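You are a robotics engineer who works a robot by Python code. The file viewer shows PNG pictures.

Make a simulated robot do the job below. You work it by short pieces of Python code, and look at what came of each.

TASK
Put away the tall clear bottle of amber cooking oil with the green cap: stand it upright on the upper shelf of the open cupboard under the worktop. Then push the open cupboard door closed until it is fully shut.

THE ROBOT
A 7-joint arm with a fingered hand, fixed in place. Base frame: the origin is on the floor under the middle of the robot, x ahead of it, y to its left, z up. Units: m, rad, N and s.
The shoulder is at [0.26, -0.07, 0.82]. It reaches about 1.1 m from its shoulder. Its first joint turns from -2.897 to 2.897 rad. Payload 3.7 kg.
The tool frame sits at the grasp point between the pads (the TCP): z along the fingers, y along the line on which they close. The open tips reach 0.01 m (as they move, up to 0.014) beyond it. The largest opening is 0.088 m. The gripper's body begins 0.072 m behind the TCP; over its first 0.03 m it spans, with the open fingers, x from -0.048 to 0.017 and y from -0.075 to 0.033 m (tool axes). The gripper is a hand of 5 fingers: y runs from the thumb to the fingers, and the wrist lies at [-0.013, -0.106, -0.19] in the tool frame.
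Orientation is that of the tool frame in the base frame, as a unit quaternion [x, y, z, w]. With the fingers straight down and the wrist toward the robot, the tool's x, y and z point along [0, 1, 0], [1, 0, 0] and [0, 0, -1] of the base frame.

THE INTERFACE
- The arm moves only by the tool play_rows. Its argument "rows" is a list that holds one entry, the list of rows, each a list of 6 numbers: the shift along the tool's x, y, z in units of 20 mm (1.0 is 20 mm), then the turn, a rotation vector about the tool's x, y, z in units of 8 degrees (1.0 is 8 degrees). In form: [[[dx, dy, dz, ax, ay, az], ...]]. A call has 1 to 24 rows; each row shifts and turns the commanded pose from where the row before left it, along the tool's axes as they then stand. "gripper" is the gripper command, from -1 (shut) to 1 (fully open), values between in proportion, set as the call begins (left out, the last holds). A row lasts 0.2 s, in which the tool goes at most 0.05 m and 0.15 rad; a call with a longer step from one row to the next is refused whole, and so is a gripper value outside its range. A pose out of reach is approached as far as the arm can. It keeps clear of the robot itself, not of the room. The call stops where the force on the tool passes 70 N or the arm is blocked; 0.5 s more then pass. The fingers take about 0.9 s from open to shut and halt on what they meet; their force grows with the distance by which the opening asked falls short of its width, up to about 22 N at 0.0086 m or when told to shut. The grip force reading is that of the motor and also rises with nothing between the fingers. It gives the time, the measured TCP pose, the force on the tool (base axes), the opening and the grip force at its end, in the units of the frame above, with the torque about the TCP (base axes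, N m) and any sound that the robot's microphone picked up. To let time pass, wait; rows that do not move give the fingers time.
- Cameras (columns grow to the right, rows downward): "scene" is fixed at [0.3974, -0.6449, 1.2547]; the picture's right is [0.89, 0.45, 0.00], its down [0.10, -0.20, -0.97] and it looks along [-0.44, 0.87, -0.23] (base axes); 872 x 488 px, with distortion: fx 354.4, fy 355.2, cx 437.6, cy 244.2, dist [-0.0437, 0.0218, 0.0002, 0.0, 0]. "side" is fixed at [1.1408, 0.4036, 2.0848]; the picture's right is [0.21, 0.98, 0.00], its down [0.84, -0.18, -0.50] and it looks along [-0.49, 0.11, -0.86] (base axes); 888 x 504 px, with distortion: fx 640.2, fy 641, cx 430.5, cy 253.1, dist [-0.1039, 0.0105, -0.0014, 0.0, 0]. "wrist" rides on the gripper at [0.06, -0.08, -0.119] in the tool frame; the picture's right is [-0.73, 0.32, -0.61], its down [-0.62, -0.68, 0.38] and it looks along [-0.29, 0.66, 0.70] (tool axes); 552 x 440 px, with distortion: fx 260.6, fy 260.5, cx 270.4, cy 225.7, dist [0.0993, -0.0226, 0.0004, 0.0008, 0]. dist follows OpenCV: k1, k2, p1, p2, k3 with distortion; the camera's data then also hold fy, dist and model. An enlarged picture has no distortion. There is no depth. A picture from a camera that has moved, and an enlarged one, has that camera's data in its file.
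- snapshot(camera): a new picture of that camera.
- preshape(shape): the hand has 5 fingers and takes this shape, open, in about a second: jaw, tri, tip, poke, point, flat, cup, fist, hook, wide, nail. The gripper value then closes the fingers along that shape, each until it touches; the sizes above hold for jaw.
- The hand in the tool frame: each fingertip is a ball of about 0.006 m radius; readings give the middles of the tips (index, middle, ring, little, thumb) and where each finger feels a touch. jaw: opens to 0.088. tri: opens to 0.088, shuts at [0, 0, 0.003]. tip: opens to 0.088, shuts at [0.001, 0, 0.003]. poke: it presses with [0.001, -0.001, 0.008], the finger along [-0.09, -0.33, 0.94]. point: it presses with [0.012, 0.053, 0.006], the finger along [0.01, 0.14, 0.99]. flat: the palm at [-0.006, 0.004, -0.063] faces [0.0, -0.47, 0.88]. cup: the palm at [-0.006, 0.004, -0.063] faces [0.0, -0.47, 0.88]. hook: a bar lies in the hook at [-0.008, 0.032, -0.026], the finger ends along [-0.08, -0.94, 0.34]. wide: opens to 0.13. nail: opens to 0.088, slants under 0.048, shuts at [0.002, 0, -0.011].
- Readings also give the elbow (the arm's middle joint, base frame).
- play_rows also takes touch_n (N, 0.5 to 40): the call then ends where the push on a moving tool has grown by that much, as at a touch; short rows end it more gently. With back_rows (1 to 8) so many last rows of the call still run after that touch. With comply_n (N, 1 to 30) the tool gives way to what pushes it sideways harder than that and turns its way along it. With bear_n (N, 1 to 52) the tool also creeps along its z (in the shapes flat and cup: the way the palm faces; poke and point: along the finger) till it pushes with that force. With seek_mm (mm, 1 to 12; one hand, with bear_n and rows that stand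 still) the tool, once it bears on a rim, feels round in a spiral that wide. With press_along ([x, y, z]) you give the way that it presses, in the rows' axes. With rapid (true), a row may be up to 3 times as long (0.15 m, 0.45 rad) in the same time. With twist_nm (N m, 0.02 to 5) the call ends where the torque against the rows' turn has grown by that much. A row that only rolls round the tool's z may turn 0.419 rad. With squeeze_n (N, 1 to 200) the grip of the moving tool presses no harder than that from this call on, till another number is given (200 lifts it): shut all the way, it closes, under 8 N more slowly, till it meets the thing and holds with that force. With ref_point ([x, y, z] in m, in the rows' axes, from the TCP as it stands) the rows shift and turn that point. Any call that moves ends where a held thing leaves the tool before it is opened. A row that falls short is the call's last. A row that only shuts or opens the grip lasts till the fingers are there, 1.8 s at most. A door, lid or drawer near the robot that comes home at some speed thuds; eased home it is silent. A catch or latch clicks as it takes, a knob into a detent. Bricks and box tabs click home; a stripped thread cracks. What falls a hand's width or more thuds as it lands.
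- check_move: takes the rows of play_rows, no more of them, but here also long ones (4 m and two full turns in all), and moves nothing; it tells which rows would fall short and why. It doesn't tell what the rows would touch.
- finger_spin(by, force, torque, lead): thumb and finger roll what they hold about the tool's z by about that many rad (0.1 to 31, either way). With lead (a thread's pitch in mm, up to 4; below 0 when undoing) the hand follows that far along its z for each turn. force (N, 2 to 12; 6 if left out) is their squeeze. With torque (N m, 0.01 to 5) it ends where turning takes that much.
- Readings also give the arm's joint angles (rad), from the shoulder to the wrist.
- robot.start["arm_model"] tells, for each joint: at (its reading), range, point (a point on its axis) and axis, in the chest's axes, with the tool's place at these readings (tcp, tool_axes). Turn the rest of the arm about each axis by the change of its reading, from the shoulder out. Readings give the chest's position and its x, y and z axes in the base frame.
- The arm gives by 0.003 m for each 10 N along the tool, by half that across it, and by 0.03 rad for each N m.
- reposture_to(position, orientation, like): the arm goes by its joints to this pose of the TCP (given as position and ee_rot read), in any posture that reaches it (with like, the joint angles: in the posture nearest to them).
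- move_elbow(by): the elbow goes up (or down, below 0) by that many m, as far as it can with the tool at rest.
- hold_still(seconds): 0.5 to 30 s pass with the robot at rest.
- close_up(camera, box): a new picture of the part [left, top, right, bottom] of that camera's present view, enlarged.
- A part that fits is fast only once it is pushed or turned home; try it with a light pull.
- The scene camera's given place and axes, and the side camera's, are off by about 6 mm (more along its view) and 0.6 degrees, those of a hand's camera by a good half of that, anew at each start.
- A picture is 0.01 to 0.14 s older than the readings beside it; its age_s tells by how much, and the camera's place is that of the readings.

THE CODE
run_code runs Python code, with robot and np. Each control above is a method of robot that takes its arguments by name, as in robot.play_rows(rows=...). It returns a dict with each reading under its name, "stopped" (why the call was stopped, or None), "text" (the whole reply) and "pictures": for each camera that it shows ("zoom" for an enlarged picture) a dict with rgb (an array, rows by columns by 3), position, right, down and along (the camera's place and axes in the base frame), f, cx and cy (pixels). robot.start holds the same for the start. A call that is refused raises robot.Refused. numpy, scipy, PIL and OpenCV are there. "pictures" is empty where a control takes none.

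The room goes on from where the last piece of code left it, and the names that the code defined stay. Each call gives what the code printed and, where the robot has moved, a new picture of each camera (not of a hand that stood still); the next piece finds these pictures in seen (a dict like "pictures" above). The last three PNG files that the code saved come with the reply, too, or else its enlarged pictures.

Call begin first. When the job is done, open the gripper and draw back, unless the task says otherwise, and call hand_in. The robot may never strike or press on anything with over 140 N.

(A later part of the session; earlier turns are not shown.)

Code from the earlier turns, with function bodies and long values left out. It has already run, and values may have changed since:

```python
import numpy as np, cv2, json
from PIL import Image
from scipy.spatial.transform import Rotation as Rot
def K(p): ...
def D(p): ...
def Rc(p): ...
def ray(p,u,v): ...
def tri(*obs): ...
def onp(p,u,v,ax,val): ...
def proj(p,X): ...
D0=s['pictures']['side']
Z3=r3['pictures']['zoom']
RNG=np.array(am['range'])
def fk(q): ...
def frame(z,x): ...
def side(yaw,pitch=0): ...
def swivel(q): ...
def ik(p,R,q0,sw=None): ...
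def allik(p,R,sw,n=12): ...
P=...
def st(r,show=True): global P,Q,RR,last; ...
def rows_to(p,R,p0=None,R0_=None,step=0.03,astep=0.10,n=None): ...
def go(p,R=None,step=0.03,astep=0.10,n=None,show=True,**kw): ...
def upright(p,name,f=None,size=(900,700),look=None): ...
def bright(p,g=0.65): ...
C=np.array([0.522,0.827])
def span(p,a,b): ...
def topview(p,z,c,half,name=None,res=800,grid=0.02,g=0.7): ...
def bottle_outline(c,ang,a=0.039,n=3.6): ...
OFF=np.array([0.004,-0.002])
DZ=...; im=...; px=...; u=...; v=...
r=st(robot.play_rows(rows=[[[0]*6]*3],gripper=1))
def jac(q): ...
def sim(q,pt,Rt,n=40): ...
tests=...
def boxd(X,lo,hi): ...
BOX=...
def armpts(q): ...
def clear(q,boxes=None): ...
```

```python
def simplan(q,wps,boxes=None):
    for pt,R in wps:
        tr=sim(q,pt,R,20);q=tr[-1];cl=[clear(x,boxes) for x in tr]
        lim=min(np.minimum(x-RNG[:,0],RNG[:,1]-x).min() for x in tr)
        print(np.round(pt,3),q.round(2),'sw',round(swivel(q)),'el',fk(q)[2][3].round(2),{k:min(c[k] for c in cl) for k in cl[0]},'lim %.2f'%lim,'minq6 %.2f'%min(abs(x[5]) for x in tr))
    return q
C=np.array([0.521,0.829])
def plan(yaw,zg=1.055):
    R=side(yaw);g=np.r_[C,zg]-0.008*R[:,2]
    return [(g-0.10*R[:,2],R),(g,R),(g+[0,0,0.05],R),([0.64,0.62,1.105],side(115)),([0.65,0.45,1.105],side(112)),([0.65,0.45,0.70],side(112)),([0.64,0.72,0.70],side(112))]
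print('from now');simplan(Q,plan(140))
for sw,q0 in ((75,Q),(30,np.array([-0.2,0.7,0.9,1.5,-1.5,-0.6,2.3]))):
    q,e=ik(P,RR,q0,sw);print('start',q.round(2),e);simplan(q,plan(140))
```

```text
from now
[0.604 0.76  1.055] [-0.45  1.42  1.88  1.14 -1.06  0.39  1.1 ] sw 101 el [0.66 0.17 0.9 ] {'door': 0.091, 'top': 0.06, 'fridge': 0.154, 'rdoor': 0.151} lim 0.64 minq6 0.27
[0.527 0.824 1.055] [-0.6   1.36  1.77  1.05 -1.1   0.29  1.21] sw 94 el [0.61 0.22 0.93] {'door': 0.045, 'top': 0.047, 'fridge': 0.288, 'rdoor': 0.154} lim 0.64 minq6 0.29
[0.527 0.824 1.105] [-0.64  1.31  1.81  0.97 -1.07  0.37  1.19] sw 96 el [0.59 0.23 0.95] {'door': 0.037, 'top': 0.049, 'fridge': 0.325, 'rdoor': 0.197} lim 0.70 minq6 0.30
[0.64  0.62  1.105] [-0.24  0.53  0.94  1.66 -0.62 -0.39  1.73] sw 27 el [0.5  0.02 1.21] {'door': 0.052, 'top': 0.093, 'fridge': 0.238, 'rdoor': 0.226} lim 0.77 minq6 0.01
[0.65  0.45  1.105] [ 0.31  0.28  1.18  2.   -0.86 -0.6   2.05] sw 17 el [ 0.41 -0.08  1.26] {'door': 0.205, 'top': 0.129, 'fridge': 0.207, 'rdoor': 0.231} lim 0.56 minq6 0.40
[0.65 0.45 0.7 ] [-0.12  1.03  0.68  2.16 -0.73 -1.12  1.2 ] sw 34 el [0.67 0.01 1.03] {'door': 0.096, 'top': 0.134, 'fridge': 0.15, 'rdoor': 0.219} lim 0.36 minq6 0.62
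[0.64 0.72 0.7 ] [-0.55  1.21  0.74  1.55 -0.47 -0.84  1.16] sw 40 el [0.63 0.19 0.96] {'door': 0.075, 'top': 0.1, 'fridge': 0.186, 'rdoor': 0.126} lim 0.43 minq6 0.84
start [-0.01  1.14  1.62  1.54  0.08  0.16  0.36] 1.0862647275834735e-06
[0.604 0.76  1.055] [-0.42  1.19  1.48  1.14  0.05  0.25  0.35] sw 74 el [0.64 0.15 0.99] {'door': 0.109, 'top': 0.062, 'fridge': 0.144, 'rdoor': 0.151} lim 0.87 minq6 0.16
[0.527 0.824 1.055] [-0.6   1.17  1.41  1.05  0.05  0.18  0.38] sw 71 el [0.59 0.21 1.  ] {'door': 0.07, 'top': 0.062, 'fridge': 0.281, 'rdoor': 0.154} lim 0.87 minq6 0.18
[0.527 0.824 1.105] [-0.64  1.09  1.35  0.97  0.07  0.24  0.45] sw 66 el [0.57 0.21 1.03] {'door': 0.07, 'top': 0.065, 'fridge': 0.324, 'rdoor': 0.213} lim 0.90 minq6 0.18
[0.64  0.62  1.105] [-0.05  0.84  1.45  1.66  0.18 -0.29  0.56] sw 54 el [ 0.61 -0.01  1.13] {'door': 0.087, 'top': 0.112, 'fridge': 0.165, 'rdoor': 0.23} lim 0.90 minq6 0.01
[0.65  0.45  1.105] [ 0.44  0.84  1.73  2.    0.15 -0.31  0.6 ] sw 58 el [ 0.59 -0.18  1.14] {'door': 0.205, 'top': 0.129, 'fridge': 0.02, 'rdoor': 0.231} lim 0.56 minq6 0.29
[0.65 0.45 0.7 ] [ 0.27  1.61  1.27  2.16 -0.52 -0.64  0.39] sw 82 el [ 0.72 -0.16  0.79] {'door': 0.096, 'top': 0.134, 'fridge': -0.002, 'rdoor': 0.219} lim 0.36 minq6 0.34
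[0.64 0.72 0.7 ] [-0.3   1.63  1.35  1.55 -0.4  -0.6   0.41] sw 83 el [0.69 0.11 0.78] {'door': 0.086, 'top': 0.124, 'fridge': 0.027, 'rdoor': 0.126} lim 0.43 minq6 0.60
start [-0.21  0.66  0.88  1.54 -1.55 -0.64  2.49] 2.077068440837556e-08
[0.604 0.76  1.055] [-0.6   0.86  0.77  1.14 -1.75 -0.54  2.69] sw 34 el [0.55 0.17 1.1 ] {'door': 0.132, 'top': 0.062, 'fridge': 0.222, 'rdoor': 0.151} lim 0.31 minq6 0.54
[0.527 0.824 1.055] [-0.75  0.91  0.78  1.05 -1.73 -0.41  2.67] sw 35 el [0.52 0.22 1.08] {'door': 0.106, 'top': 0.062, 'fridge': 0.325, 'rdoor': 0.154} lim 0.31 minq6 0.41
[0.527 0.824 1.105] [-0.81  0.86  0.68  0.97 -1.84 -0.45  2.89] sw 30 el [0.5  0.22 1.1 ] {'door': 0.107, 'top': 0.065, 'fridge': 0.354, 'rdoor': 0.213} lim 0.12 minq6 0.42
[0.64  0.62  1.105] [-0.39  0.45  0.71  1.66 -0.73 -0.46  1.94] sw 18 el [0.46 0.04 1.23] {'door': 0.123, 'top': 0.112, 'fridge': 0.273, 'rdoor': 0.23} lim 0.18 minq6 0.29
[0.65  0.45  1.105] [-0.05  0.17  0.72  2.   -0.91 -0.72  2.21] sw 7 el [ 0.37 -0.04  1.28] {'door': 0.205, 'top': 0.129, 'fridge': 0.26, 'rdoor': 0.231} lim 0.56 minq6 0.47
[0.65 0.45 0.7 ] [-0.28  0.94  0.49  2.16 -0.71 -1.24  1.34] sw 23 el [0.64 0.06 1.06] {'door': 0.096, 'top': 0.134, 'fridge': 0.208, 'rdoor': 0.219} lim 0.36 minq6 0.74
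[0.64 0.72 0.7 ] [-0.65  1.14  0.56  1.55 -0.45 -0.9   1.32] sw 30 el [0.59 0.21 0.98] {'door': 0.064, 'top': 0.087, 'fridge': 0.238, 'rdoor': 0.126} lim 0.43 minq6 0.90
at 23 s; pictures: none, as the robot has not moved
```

```python
simplan(Q,[([0.64,0.60,1.08],side(110))])
r=go([0.64,0.60,1.08],side(110),astep=0.06)
q,e=ik(P,RR,Q,20);dz=fk(q)[2][3][2]-r['elbow'][2];print(q,dz)
simplan(q,plan(140))
```

```text
[0.64 0.6  1.08] [-0.21  0.5   0.97  1.77 -0.34 -0.46  1.47] sw 26 el [0.49 0.01 1.22] {'door': 0.174, 'top': 0.098, 'fridge': 0.133, 'rdoor': 0.177} lim 0.77 minq6 0.01
t 25.1 stop None P [0.64   0.6012 1.0798] yaw 110.1 pitch -0.1 xax [ 0.001 -0.001  1.   ] F [0.5, -0.1, 1.2] T [0.02, 0.0, 0.0] w 0.1298 g 0.0 el [0.4862, 0.0182, 1.2212] sw 24 q [-0.229  0.49   0.935  1.768 -0.361 -0.466  1.504]
    {"joints allow a turn about the tool's z of": [3.142, -5.585]}
[-0.3084  0.4509  0.8096  1.7692 -0.4326 -0.4929  1.6313] 0.006563109426217961
[0.604 0.76  1.055] [-0.52  0.94  0.99  1.14 -1.97 -0.43  2.76] sw 45 el [0.58 0.15 1.08] {'door': 0.129, 'top': 0.062, 'fridge': 0.236, 'rdoor': 0.152} lim 0.24 minq6 0.11
[0.527 0.824 1.055] [-0.68  0.98  0.99  1.05 -1.96 -0.32  2.75] sw 46 el [0.55 0.21 1.06] {'door': 0.097, 'top': 0.062, 'fridge': 0.307, 'rdoor': 0.154} lim 0.25 minq6 0.32
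[0.527 0.824 1.105] [-0.75  0.9   0.86  0.97 -2.03 -0.38  2.95] sw 39 el [0.52 0.21 1.09] {'door': 0.098, 'top': 0.065, 'fridge': 0.342, 'rdoor': 0.213} lim 0.05 minq6 0.32
[0.64  0.62  1.105] [-0.1   1.27  1.88  1.66 -2.35  0.55  2.62] sw 90 el [0.7  0.01 0.97] {'door': 0.116, 'top': 0.112, 'fridge': 0.167, 'rdoor': 0.23} lim 0.11 minq6 0.02
[0.65  0.45  1.105] [ 0.28  1.29  2.02  2.   -2.28  0.6   2.66] sw 92 el [ 0.7  -0.16  0.97] {'door': 0.189, 'top': 0.129, 'fridge': 0.015, 'rdoor': 0.231} lim 0.34 minq6 0.56
[0.65 0.45 0.7 ] [ 0.35  2.08  1.57  2.16 -3.06  0.51  2.57] sw 115 el [ 0.66 -0.17  0.59] {'door': 0.096, 'top': 0.134, 'fridge': 0.001, 'rdoor': 0.219} lim -0.20 minq6 0.51
[0.64 0.72 0.7 ] [-0.31  2.05  1.84  1.55 -3.19  0.48  2.64] sw 119 el [0.65 0.1  0.61] {'door': 0.086, 'top': 0.124, 'fridge': 0.015, 'rdoor': 0.126} lim -0.33 minq6 0.48
at 25 s; pictures: scene, wrist, side
```

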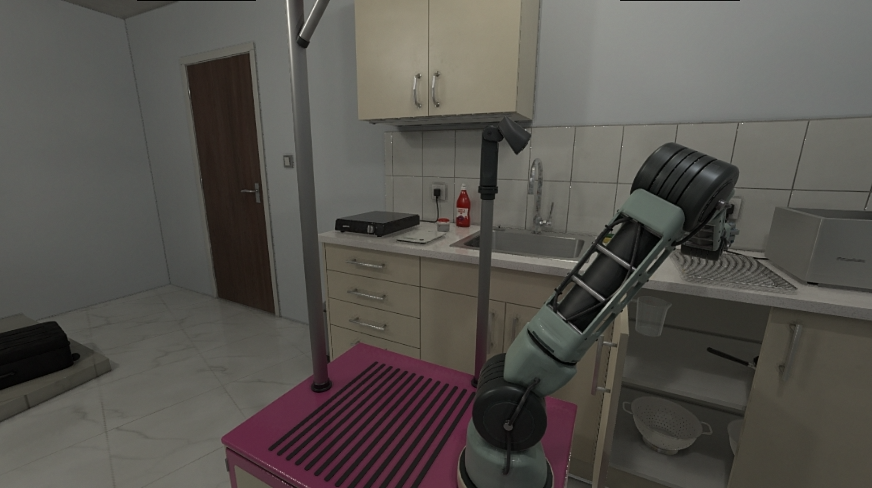

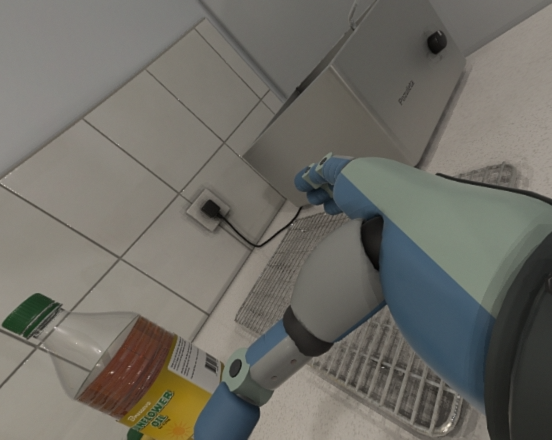

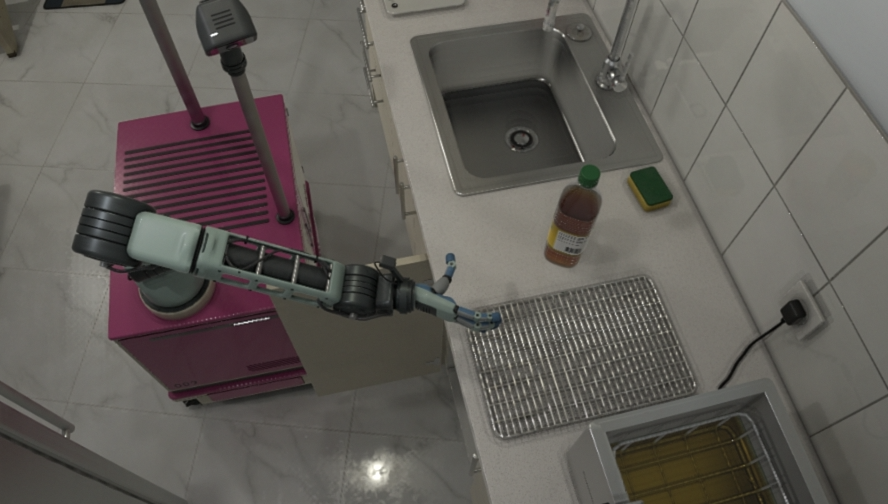

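```python
W6=seen['wrist']
R140=side(140);G=np.r_[C,1.05]-0.008*R140[:,2]
wps=[([0.58,0.56,1.05],side(110)),([0.58,0.58,1.05],R140),(G-0.10*R140[:,2],R140),(G,R140),(G+[0,0,0.035],R140),([0.56,0.60,1.085],R140),([0.62,0.50,1.085],side(112)),([0.65,0.45,1.085],side(112)),([0.65,0.45,0.70],side(112)),([0.64,0.72,0.70],side(112))]
simplan(Q,wps)
```

```text
[0.58 0.56 1.05] [-0.19  0.37  0.94  2.   -0.29 -0.62  1.5 ] sw 19 el [0.44 0.   1.25] {'door': 0.117, 'top': 0.093, 'fridge': 0.238, 'rdoor': 0.224} lim 0.57 minq6 0.47
[0.58 0.58 1.05] [ 0.    0.87  1.37  1.73 -1.64 -0.35  2.3 ] sw 52 el [ 0.62 -0.03  1.12] {'door': 0.119, 'top': 0.079, 'fridge': 0.139, 'rdoor': 0.206} lim 0.58 minq6 0.31
[0.604 0.76  1.05 ] [-0.52  0.94  0.99  1.15 -1.95 -0.43  2.74] sw 45 el [0.58 0.15 1.08] {'door': 0.128, 'top': 0.057, 'fridge': 0.152, 'rdoor': 0.148} lim 0.27 minq6 0.35
[0.527 0.824 1.05 ] [-0.68  0.98  0.99  1.06 -1.94 -0.32  2.72] sw 46 el [0.55 0.21 1.06] {'door': 0.096, 'top': 0.057, 'fridge': 0.306, 'rdoor': 0.15} lim 0.27 minq6 0.32
[0.527 0.824 1.085] [-0.72  0.93  0.9   1.   -1.99 -0.36  2.86] sw 41 el [0.53 0.21 1.08] {'door': 0.097, 'top': 0.059, 'fridge': 0.341, 'rdoor': 0.209} lim 0.14 minq6 0.32
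[0.56  0.6   1.085] [-0.04  0.83  1.39  1.68 -1.68 -0.3   2.39] sw 52 el [ 0.61 -0.01  1.13] {'door': 0.112, 'top': 0.092, 'fridge': 0.162, 'rdoor': 0.217} lim 0.18 minq6 0.27
[0.62  0.5   1.085] [ 0.16  0.37  1.19  2.   -0.59 -0.54  1.73] sw 22 el [ 0.45 -0.06  1.25] {'door': 0.171, 'top': 0.11, 'fridge': 0.134, 'rdoor': 0.24} lim 0.57 minq6 0.21
[0.65  0.45  1.085] [ 0.37  0.39  1.3   2.03 -0.77 -0.55  1.86] sw 24 el [ 0.45 -0.1   1.25] {'door': 0.172, 'top': 0.159, 'fridge': 0.178, 'rdoor': 0.272} lim 0.53 minq6 0.54
[0.65 0.45 0.7 ] [-0.08  1.06  0.74  2.16 -0.73 -1.09  1.15] sw 38 el [ 0.68 -0.01  1.02] {'door': 0.096, 'top': 0.134, 'fridge': 0.132, 'rdoor': 0.219} lim 0.36 minq6 0.59
[0.64 0.72 0.7 ] [-0.52  1.23  0.79  1.55 -0.47 -0.83  1.12] sw 43 el [0.63 0.18 0.95] {'door': 0.079, 'top': 0.104, 'fridge': 0.171, 'rdoor': 0.126} lim 0.43 minq6 0.83
at 25 s; pictures: none, as the robot has not moved
```

```python
for pt,R in wps[:3]: r=go(pt,R,astep=0.07)
r=st(robot.hold_still(seconds=0.5))
W7=robot.snapshot(camera='wrist')['pictures']['wrist']
U7=upright(bright(W7,0.8),'u7.png',f=600,size=(900,900),look=[0.521,0.829,1.05])
DZ=robot.close_up(camera='side',box=[480,150,660,330])['pictures']['zoom']
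im,px=topview(DZ,1.05,C+[0.04,-0.04],0.13)
for t in P+np.array(last['fingertips'])@RR.T: cv2.circle(im,px(*(t[:2]+OFF)),4,(255,0,0),-1)
cv2.polylines(im,[np.array([px(*p_) for p_ in bottle_outline(C+OFF,140)])],True,(0,255,0),1)
Image.fromarray(im).save('h1.png')
im=U7['rgb'].copy()
for z in (0.915,0.972,1.046,1.092):
    o=bottle_outline(C,140);cv2.polylines(im,[proj(U7,np.c_[o,np.full(len(o),z)]).round().astype(np.int32)],True,(0,255,0),1)
cv2.circle(im,tuple(int(x) for x in proj(U7,[*C,1.186])[0]),3,(255,0,0),-1)
Image.fromarray(im).save('u7.png')
```

```text
t 26.2 stop None P [0.5785 0.5616 1.0508] yaw 109.7 pitch 0.1 xax [-0.002  0.002  1.   ] F [0.1, 0.1, 0.2] T [0.03, 0.01, -0.02] w 0.1298 g 0.0 el [0.4356, 0.0022, 1.2475] sw 18 q [-0.215  0.36   0.92   1.995 -0.276 -0.62   1.506]
    {"joints allow a turn about the tool's z of": [3.491, -5.411]}
t 28.2 stop None P [0.5795 0.5786 1.0496] yaw 139.9 pitch 0.3 xax [-0.006  0.001  1.   ] F [0.0, 0.6, -0.1] T [-0.02, -0.02, 0.0] w 0.1298 g 0.0 el [0.6167, -0.0301, 1.1205] sw 52 q [ 0.003  0.852  1.36   1.731 -1.632 -0.356  2.299]
    {"joints allow a turn about the tool's z of": [0.349, -6.283]}
t 30.1 stop None P [0.6048 0.7608 1.0489] yaw 140.5 pitch -0.2 xax [ 0.004 -0.001  1.   ] F [1.2, -0.3, 0.7] T [-0.04, 0.03, -0.02] w 0.1298 g 0.1 el [0.5815, 0.1561, 1.0739] sw 44 q [-0.525  0.944  0.977  1.134 -1.958 -0.443  2.749]
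    {"joints allow a turn about the tool's z of": [0.0, -1.571]}
t 30.6 stop None P [0.6044 0.7609 1.0489] yaw 140.3 pitch -0.3 xax [ 0.005 -0.002  1.   ] F [-0.2, -0.2, -0.2] T [0.01, 0.03, 0.02] w 0.1298 g 0.1 el [0.5814, 0.1538, 1.0736] sw 44 q [-0.524  0.944  0.981  1.138 -1.955 -0.442  2.745]
    {'mean force': [0.31, 0.26, -0.14]}
at 31 s; pictures: scene, wrist, side, h1.png, u7.png
```

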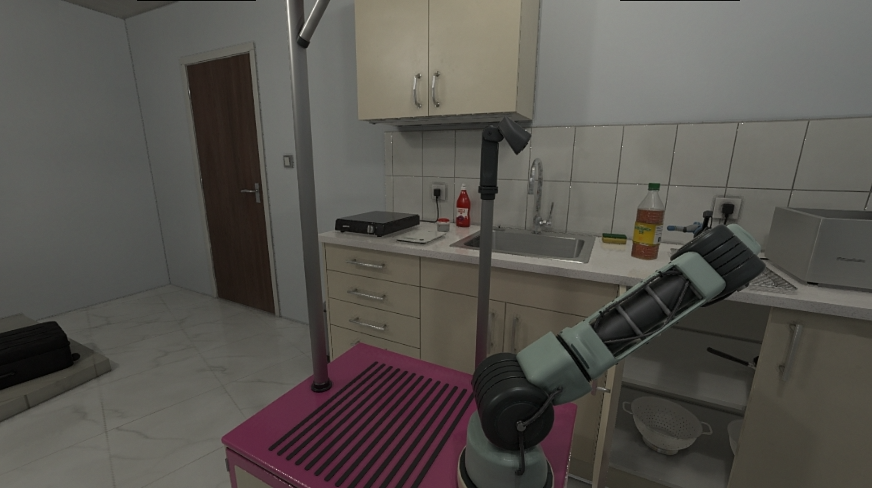

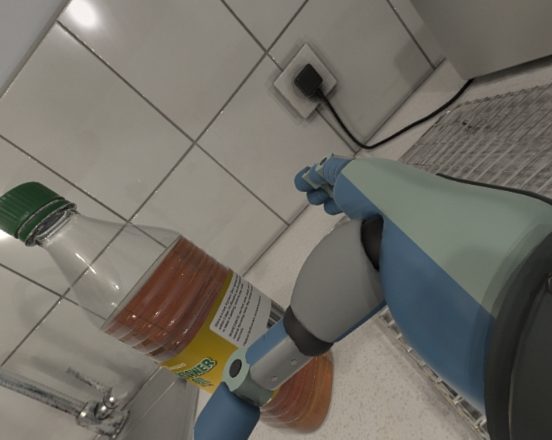

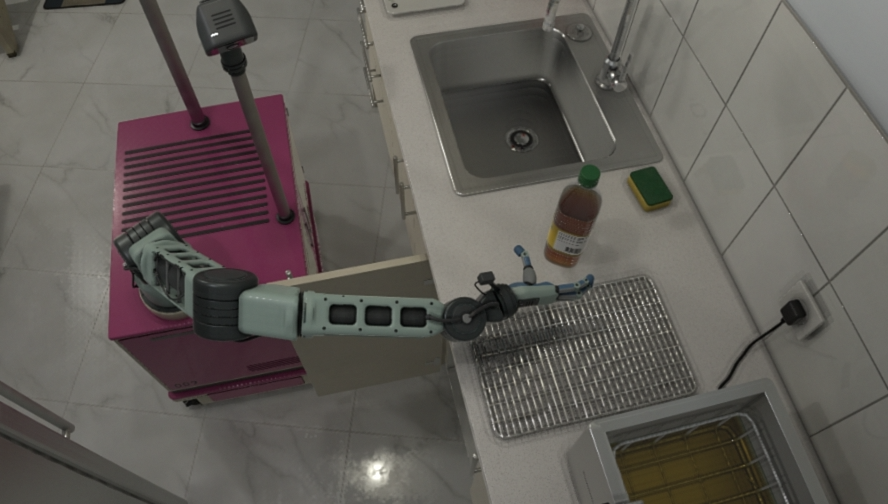

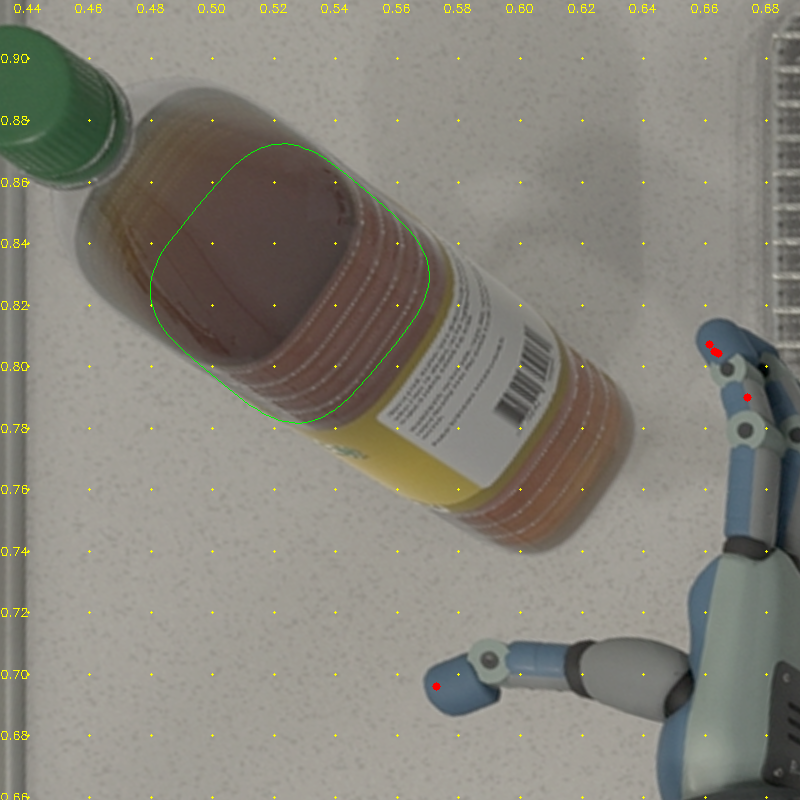

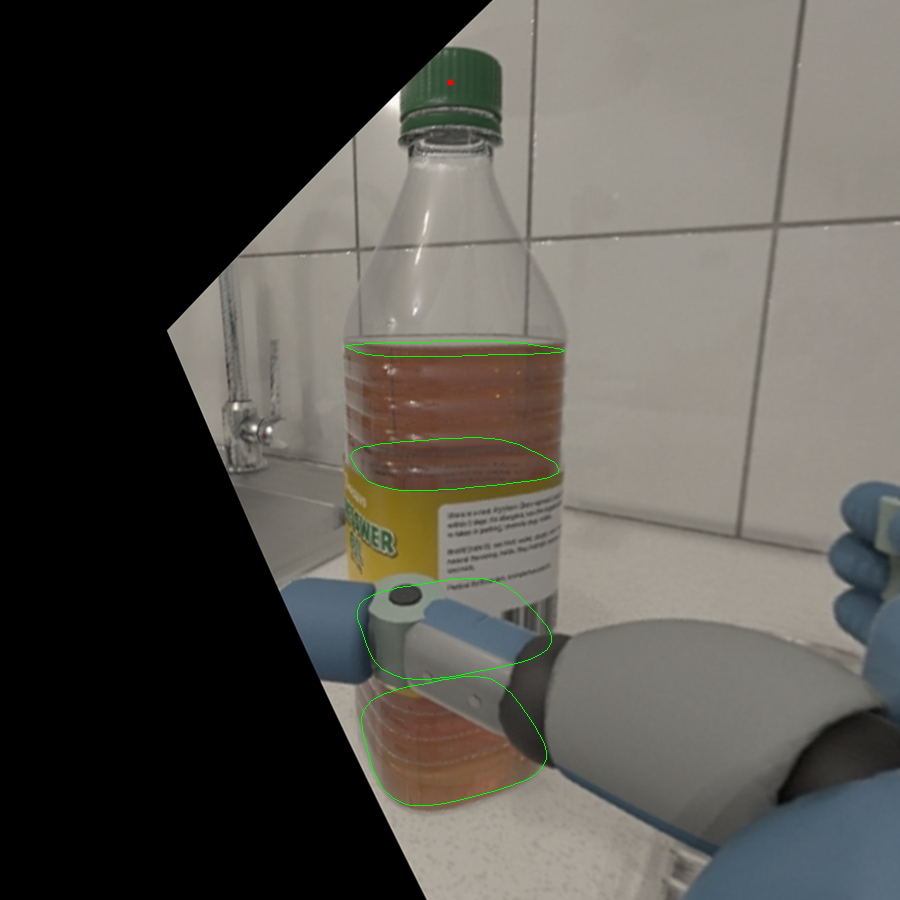

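```python
G=np.r_[C,1.05]-0.009*R140[:,2]
r=go(G-0.04*R140[:,2],R140,step=0.015)
r=go(G,R140,step=0.005,touch_n=3)
r=st(robot.hold_still(seconds=0.5));print(r['text'])
def handview(name='h1.png',half=0.09):
    u,v=proj(D0,P)[0];DZ=robot.close_up(camera='side',box=[int(u-85),int(v-75),int(u+75),int(v+75)])['pictures']['zoom']
    im,px=topview(DZ,P[2],P[:2]-0.01*RR[:2,2],half)
    for t in P+np.array(last['fingertips'])@RR.T: cv2.circle(im,px(*(t[:2]+OFF)),4,(255,0,0),-1)
    cv2.polylines(im,[np.array([px(*p_) for p_ in bottle_outline(C+OFF,140,0.0405)])],True,(0,255,0),1)
    Image.fromarray(im).save(name)
handview()
```

```text
t 31.9 stop None P [0.5595 0.7985 1.0499] yaw 140.1 pitch 0.3 xax [-0.004  0.003  1.   ] F [-0.5, -0.1, 0.4] T [0.01, 0.0, 0.0] w 0.1298 g 0.0 el [0.5578, 0.187, 1.0719] sw 44 q [-0.618  0.953  0.97   1.101 -1.922 -0.37   2.716]
    {"joints allow a turn about the tool's z of": [0.0, -1.396]}
t 34.1 stop None P [0.5262 0.8224 1.0512] yaw 140.0 pitch 0.2 xax [-0.004  0.001  1.   ] F [0.5, -0.4, -0.7] T [0.05, -0.03, 0.02] w 0.1298 g 0.0 el [0.5493, 0.2071, 1.0631] sw 46 q [-0.679  0.972  0.986  1.07  -1.93  -0.318  2.71 ]
    {"joints allow a turn about the tool's z of": [0.0, -1.396]}
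t 34.6 stop None P [0.5264 0.8223 1.0512] yaw 140.0 pitch 0.2 xax [-0.004  0.001  1.   ] F [0.1, 0.2, 0.0] T [-0.02, 0.02, -0.05] w 0.1298 g 0.0 el [0.5493, 0.2071, 1.0631] sw 46 q [-0.677  0.972  0.986  1.072 -1.93  -0.316  2.71 ]
    {'mean force': [0.14, -0.02, 0.2]}
clock: 34.6
position: [0.5264, 0.8223, 1.0512]
ee_rot: [0.242, 0.666, 0.242, -0.663]
wrist_force: [0.1, 0.2, 0.0]
mean force: [0.14, -0.02, 0.2]
wrist_torque: [-0.02, 0.02, -0.05]
width: 0.1298
grip_force: 0.0
shape: wide
fingertips: [[0.0048, 0.0702, -0.0127], [-0.0084, 0.0709, -0.01], [-0.0225, 0.0708, -0.0141], [-0.039, 0.0657, -0.0306], [-0.0001, -0.0712, -0.0127]]
joint angles: [-0.677, 0.972, 0.986, 1.072, -1.93, -0.316, 2.71]
elbow: [0.5493, 0.2071, 1.0631]
chest position: [0.2611, 0.0006, 0.8194]
chest axes: [[1.0, 0.0, -0.0012], [0.0, 1.0, -0.001], [0.0012, 0.001, 1.0]]
at 35 s; pictures: scene, wrist, side, h1.png
```

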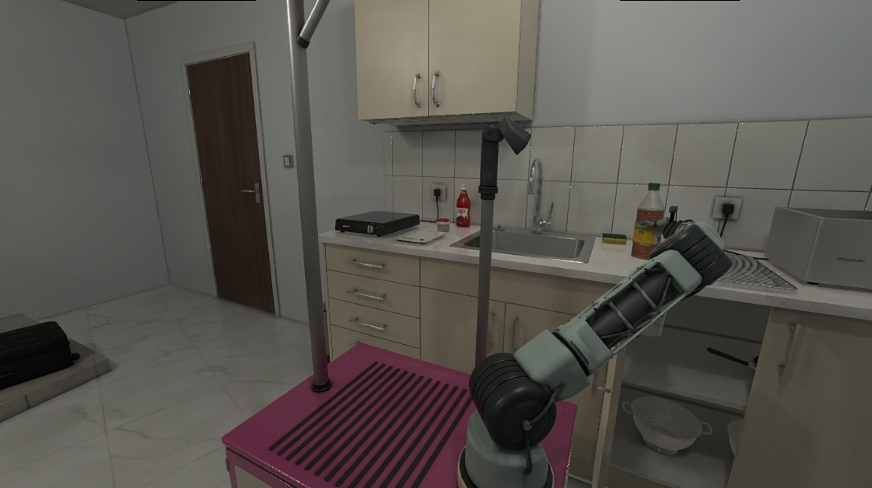

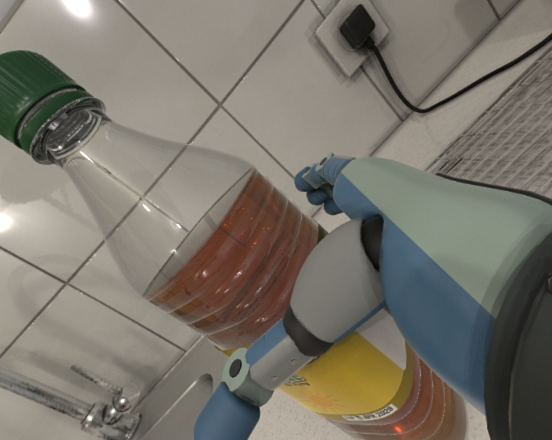

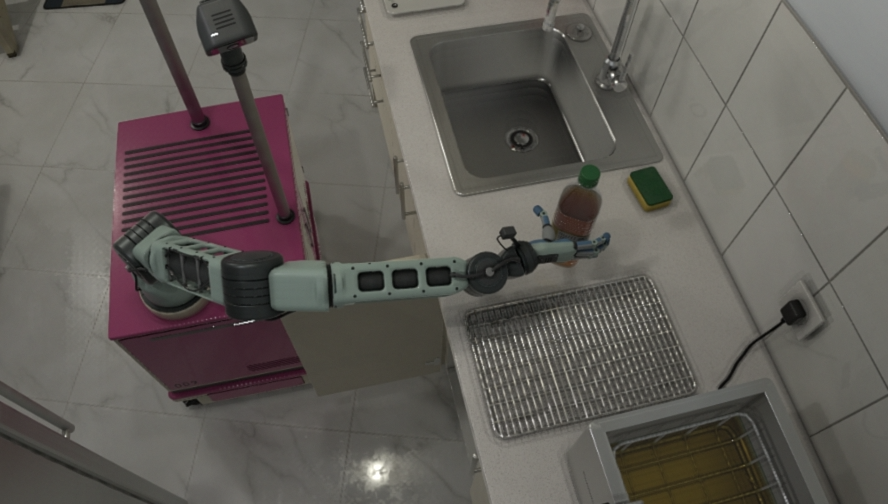

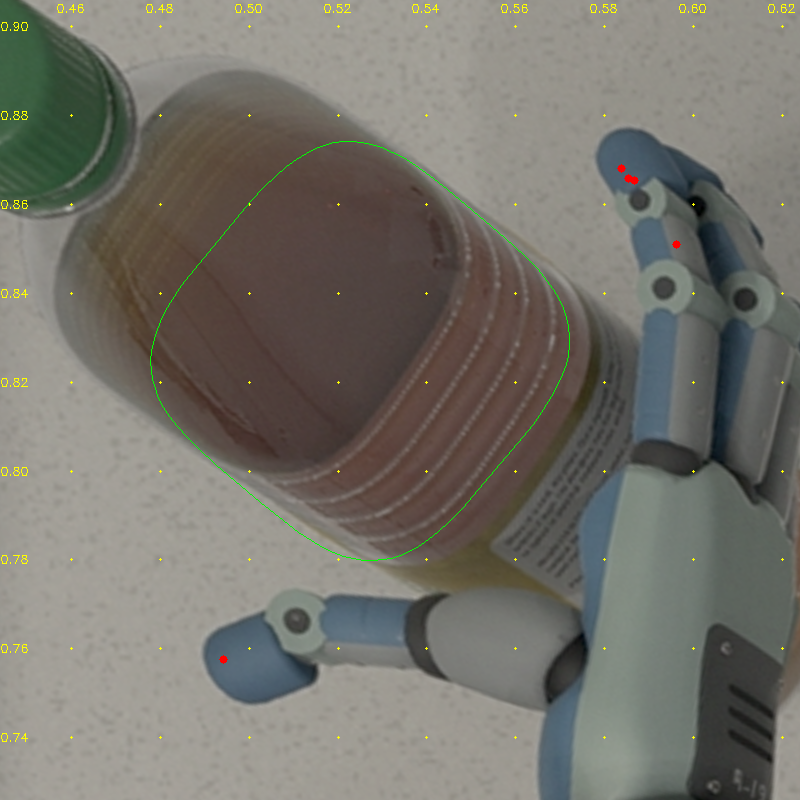

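```python
C=np.array([0.5225,0.830]);Rg=side(142);G=np.r_[C,1.05]-0.009*Rg[:,2]
r=go(G,Rg,n=3)
Z=[[0.]*6]
r=st(robot.play_rows(rows=[Z*3],gripper=0.5))
r=st(robot.play_rows(rows=[Z*3],gripper=0.33))
r=st(robot.play_rows(rows=[Z*5],gripper=-1,squeeze_n=7));print(r['text'])
handview()
```

```text
t 35.7 stop None P [0.5302 0.8245 1.0507] yaw 141.7 pitch -0.4 xax [ 0.004 -0.005  1.   ] F [-0.1, -0.6, -0.3] T [0.0, 0.01, -0.04] w 0.1298 g 0.0 el [0.5445, 0.2127, 1.063] sw 44 q [-0.7    0.974  0.941  1.031 -1.96  -0.377  2.772]
    {"joints allow a turn about the tool's z of": [0.0, -1.222]}
t 37.4 stop None P [0.5292 0.8245 1.0511] yaw 141.7 pitch -0.3 xax [ 0.005 -0.002  1.   ] F [-0.4, 0.3, 0.1] T [-0.01, 0.01, -0.02] w 0.0951 g 0.1 el [0.5445, 0.2127, 1.063] sw 44 q [-0.7    0.974  0.939  1.031 -1.96  -0.377  2.773]
    {'mean force': [0.0, -0.01, 0.09], "joints allow a turn about the tool's z of": [0.0, -1.222]}
t 38.7 stop None P [0.5323 0.8252 1.0496] yaw 141.7 pitch -0.3 xax [ 0.005 -0.002  1.   ] F [1.7, -1.0, 0.5] T [0.02, -0.03, 0.0] w 0.0849 g 0.1 el [0.5438, 0.2104, 1.0595] sw 44 q [-0.7    0.974  0.941  1.031 -1.96  -0.377  2.772]
    {'mean force': [0.05, -0.72, -0.35], 'touch': [[0.0063, 0.0368, -0.0096], None, None, None, [0.0017, -0.0373, -0.0153]], "joints allow a turn about the tool's z of": [0.0, -1.222]}
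t 40.2 stop None P [0.5318 0.8252 1.0498] yaw 141.6 pitch -0.3 xax [ 0.006 -0.001  1.   ] F [1.8, -0.7, 0.1] T [0.06, -0.03, -0.03] w 0.0811 g 7.0 el [0.5453, 0.213, 1.064] sw 44 q [-0.698  0.974  0.942  1.033 -1.958 -0.375  2.77 ]
    {'mean force': [1.46, -0.31, -0.05], 'touch': [[0.0065, 0.0369, -0.0095], [-0.0093, 0.0376, 0.0041], [-0.0234, 0.0366, 0.0001], None, [0.001, -0.0375, -0.0145]], "joints allow a turn about the tool's z of": [0.0, -1.222]}
clock: 40.2
position: [0.5318, 0.8252, 1.0498]
ee_rot: [-0.233, -0.666, -0.232, 0.67]
wrist_force: [1.8, -0.7, 0.1]
mean force: [1.46, -0.31, -0.05]
wrist_torque: [0.06, -0.03, -0.03]
width: 0.0811
grip_force: 7.0
shape: wide
fingertips: [[0.0053, 0.0469, 0.0032], [-0.0083, 0.0414, 0.0044], [-0.0228, 0.0425, 0.0005], [-0.0362, 0.0487, -0.0159], [-0.0002, -0.0479, 0.0016]]
touch: [[0.0065, 0.0369, -0.0095], [-0.0093, 0.0376, 0.0041], [-0.0234, 0.0366, 0.0001], -, [0.001, -0.0375, -0.0145]]
joint angles: [-0.698, 0.974, 0.942, 1.033, -1.958, -0.375, 2.77]
elbow: [0.5453, 0.213, 1.064]
joints allow a turn about the tool's z of: [0.0, -1.222]
chest position: [0.2612, 0.0006, 0.8193]
chest axes: [[1.0, 0.0, -0.0012], [0.0, 1.0, -0.001], [0.0012, 0.001, 1.0]]
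at 40 s; pictures: scene, wrist, side, h1.png
```

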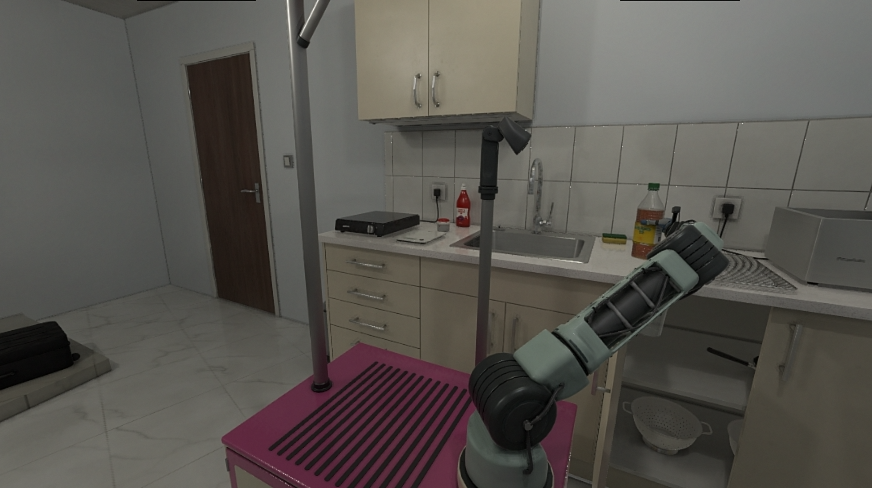

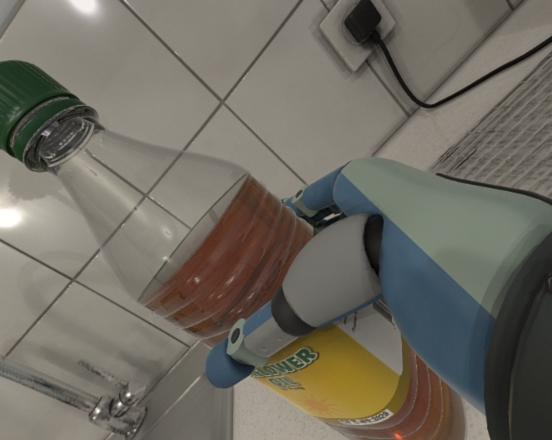

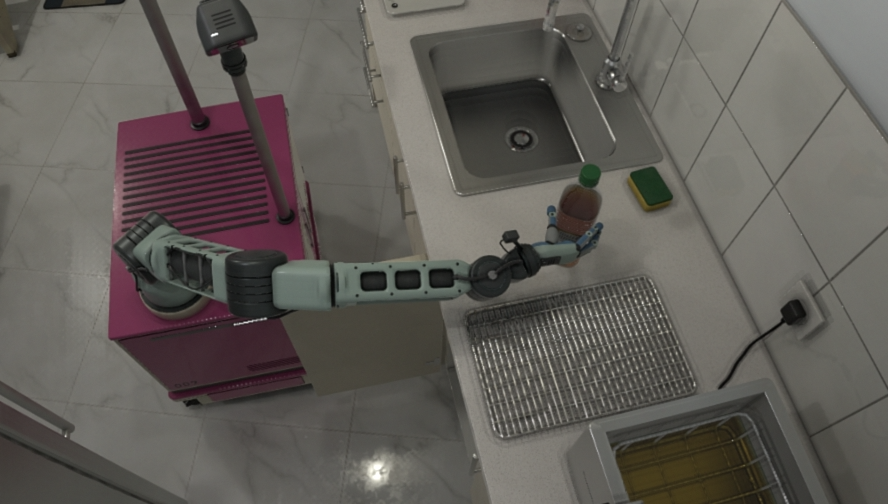

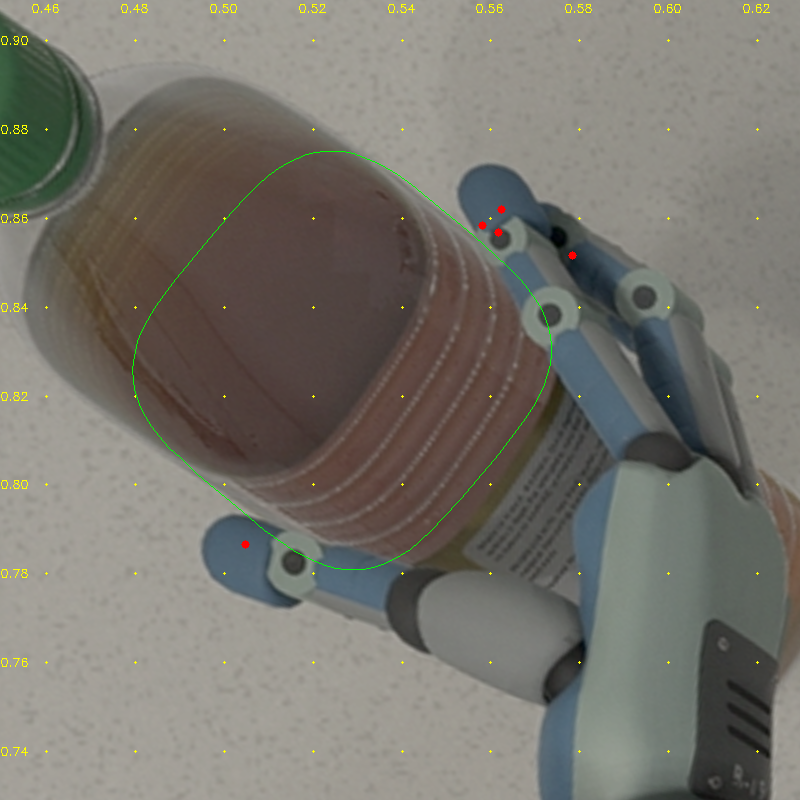

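```python
def capc(p):
    a=np.asarray(p['rgb']).astype(int);m=(a[...,1]>a[...,0]+20)&(a[...,1]>a[...,2]+10)
    n,l,stt,c=cv2.connectedComponentsWithStats(m.astype(np.uint8));i=1+np.argmax(stt[1:,4]);return c[i].round(1),stt[i,4]
def capside():
    z=robot.close_up(camera='side',box=[560,150,620,200])['pictures']['zoom'];c,_=capc(z);return onp(z,*c,2,1.18)
print('start cap',onp(D0,*(capc(dict(rgb=D0['rgb'][150:200,560:620]))[0]+[560,150]),2,1.18),'now',capside())
r=st(robot.play_rows(rows=[Z*4],gripper=-1,squeeze_n=14));print(r['fingertips'],capside())
r=st(robot.play_rows(rows=[Z*4],gripper=-1,squeeze_n=200));print(r['fingertips'],capside())
handview()
```

```text
start cap [0.5257 0.8257 1.18  ] now [0.5258 0.8275 1.18  ]
t 41.4 stop None P [0.5296 0.8244 1.0499] yaw 141.7 pitch -0.2 xax [ 0.002 -0.004  1.   ] F [1.5, -1.7, -0.3] T [0.01, -0.01, -0.05] w 0.0769 g 14.3 el [0.5453, 0.213, 1.064] sw 44 q [-0.698  0.974  0.942  1.033 -1.958 -0.375  2.768]
    {'mean force': [1.17, -1.06, -0.22], 'touch': [[0.0059, 0.0373, -0.0087], [-0.0083, 0.0368, 0.0039], [-0.023, 0.0366, 0.0002], None, [0.0013, -0.0371, -0.0148]], "joints allow a turn about the tool's z of": [0.0, -1.222]}
[[0.0051, 0.0427, 0.0038], [-0.009, 0.0412, 0.0041], [-0.0227, 0.0404, -0.0004], [-0.0356, 0.0499, -0.0177], [0.0, -0.0451, 0.0027]] [0.5263 0.8275 1.18  ]
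t 42.3 stop None P [0.5297 0.8249 1.0503] yaw 141.6 pitch -0.4 xax [ 0.004 -0.006  1.   ] F [1.4, 1.1, 2.6] T [0.08, 0.02, -0.05] w 0.0765 g 21.6 el [0.5434, 0.2143, 1.0635] sw 44 q [-0.7    0.976  0.942  1.031 -1.958 -0.375  2.768]
    {'mean force': [1.59, 0.15, 0.54], 'touch': [[0.0062, 0.0352, -0.0081], [-0.0087, 0.034, 0.0033], [-0.0225, 0.0352, -0.0001], None, [-0.0006, -0.038, -0.0147]], "joints allow a turn about the tool's z of": [0.0, -1.222]}
[[0.0056, 0.0435, 0.0038], [-0.0096, 0.0386, 0.0034], [-0.0234, 0.0394, -0.0009], [-0.0356, 0.0499, -0.0177], [-0.0015, -0.045, 0.003]] [0.5233 0.826  1.18  ]
at 42 s; pictures: scene, wrist, side, h1.png
```

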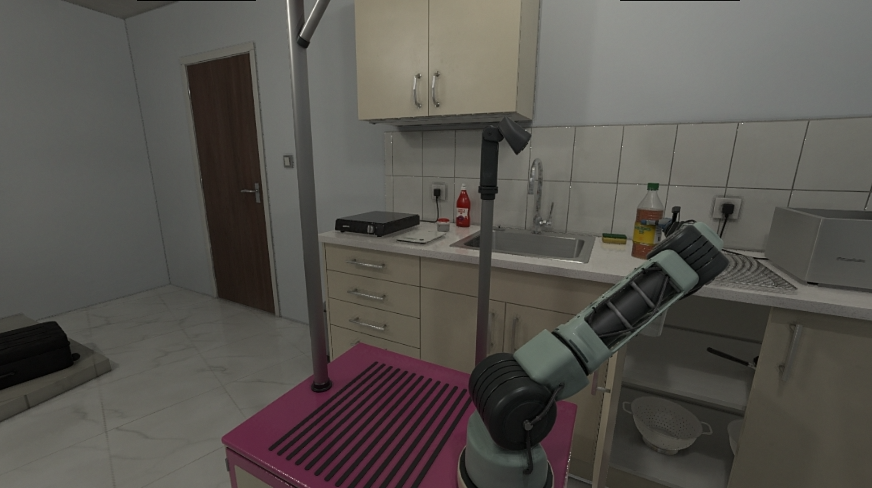

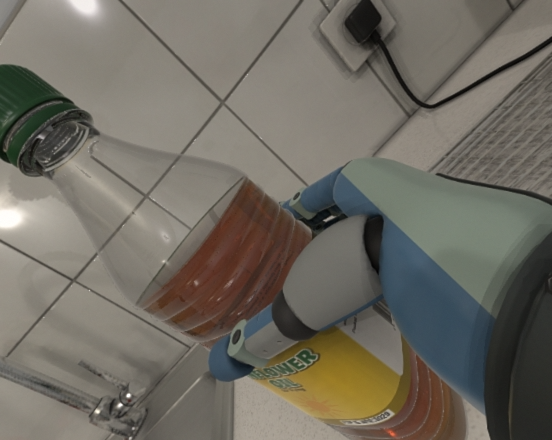

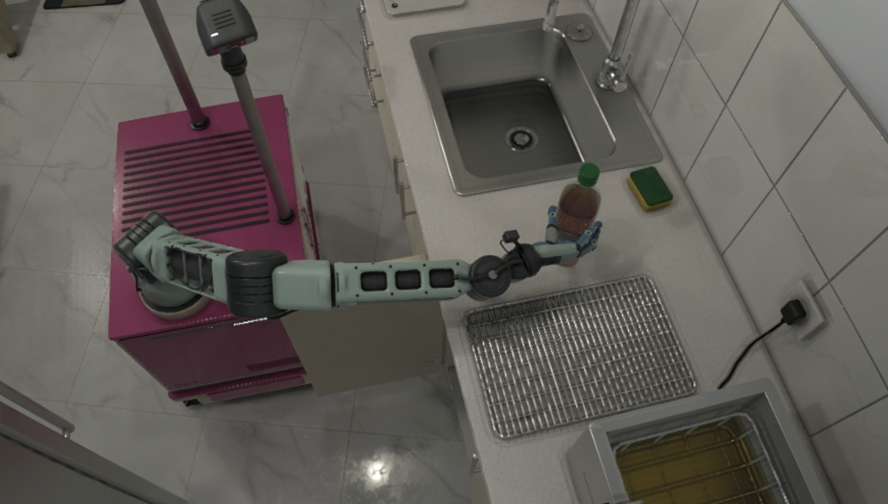

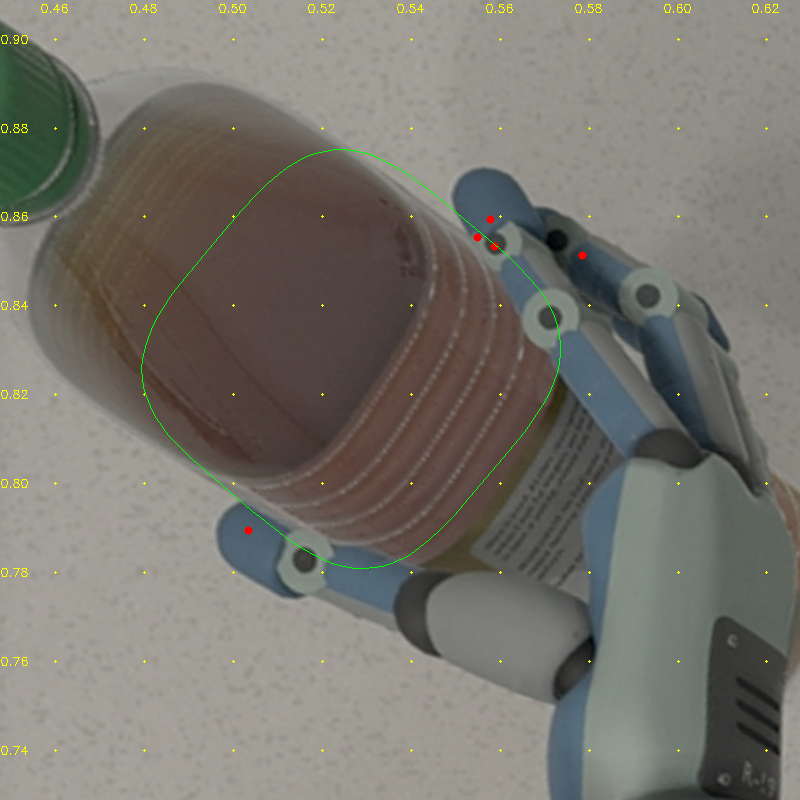

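```python
Wg=seen['wrist'];Pg=P.copy();print(capc(Wg))
r=go(P+[0,0,0.012],RR,step=0.003)
r=st(robot.hold_still(seconds=1.0));w=robot.snapshot(camera='wrist')['pictures']['wrist'];print(capc(w),capside())
r=st(robot.hold_still(seconds=2.0));w=robot.snapshot(camera='wrist')['pictures']['wrist'];print(capc(w),capside())
SZ=robot.close_up(camera='scene',box=[590,175,710,270])['pictures']['zoom']
Image.fromarray(SZ['rgb']).save('sz.png')
```

```text
(array([21. , 95.7]), np.int32(472))
t 43.8 stop None P [0.5289 0.8255 1.059 ] yaw 141.6 pitch -0.3 xax [ 0.006 -0.001  1.   ] F [0.7, 0.6, -8.5] T [0.02, -0.06, -0.01] w 0.0758 g 22.3 el [0.5385, 0.2141, 1.0666] sw 42 q [-0.716  0.958  0.911  1.014 -1.969 -0.389  2.81 ]
    {'touch': [[0.0044, 0.0334, -0.0043], [-0.0102, 0.0338, 0.0036], [-0.024, 0.0337, 0.0002], None, [-0.0045, -0.0432, 0.0016]], "joints allow a turn about the tool's z of": [0.0, -1.222]}
t 44.8 stop None P [0.5288 0.8255 1.0589] yaw 141.7 pitch -0.2 xax [ 0.004 -0.001  1.   ] F [-0.4, 0.2, -8.5] T [0.02, -0.07, -0.04] w 0.0753 g 22.6 el [0.5385, 0.2141, 1.0666] sw 42 q [-0.716  0.958  0.913  1.014 -1.969 -0.389  2.808]
    {'mean force': [-0.06, -0.13, -8.77], 'touch': [[0.0055, 0.0343, -0.0039], [-0.0111, 0.0344, 0.0037], [-0.0242, 0.0337, 0.0002], None, [-0.002, -0.0428, 0.002]]}
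(array([ 26.9, 131.1]), np.int32(941)) [0.5057 0.839  1.18  ]
t 46.8 stop None P [0.5288 0.8255 1.059 ] yaw 141.7 pitch -0.2 xax [ 0.004 -0.001  1.   ] F [-0.2, -0.6, -8.9] T [0.05, -0.05, -0.02] w 0.0758 g 22.1 el [0.5385, 0.2141, 1.0666] sw 42 q [-0.716  0.958  0.913  1.014 -1.969 -0.389  2.808]
    {'mean force': [0.05, 0.23, -8.97], 'touch': [[0.0042, 0.034, -0.0036], [-0.0107, 0.0342, 0.0038], [-0.0241, 0.0343, -0.0002], None, [-0.0006, -0.0391, -0.0152]]}
(array([ 27.4, 132.7]), np.int32(978)) [0.5053 0.8394 1.18  ]
at 47 s; pictures: scene, wrist, side, sz.png
```

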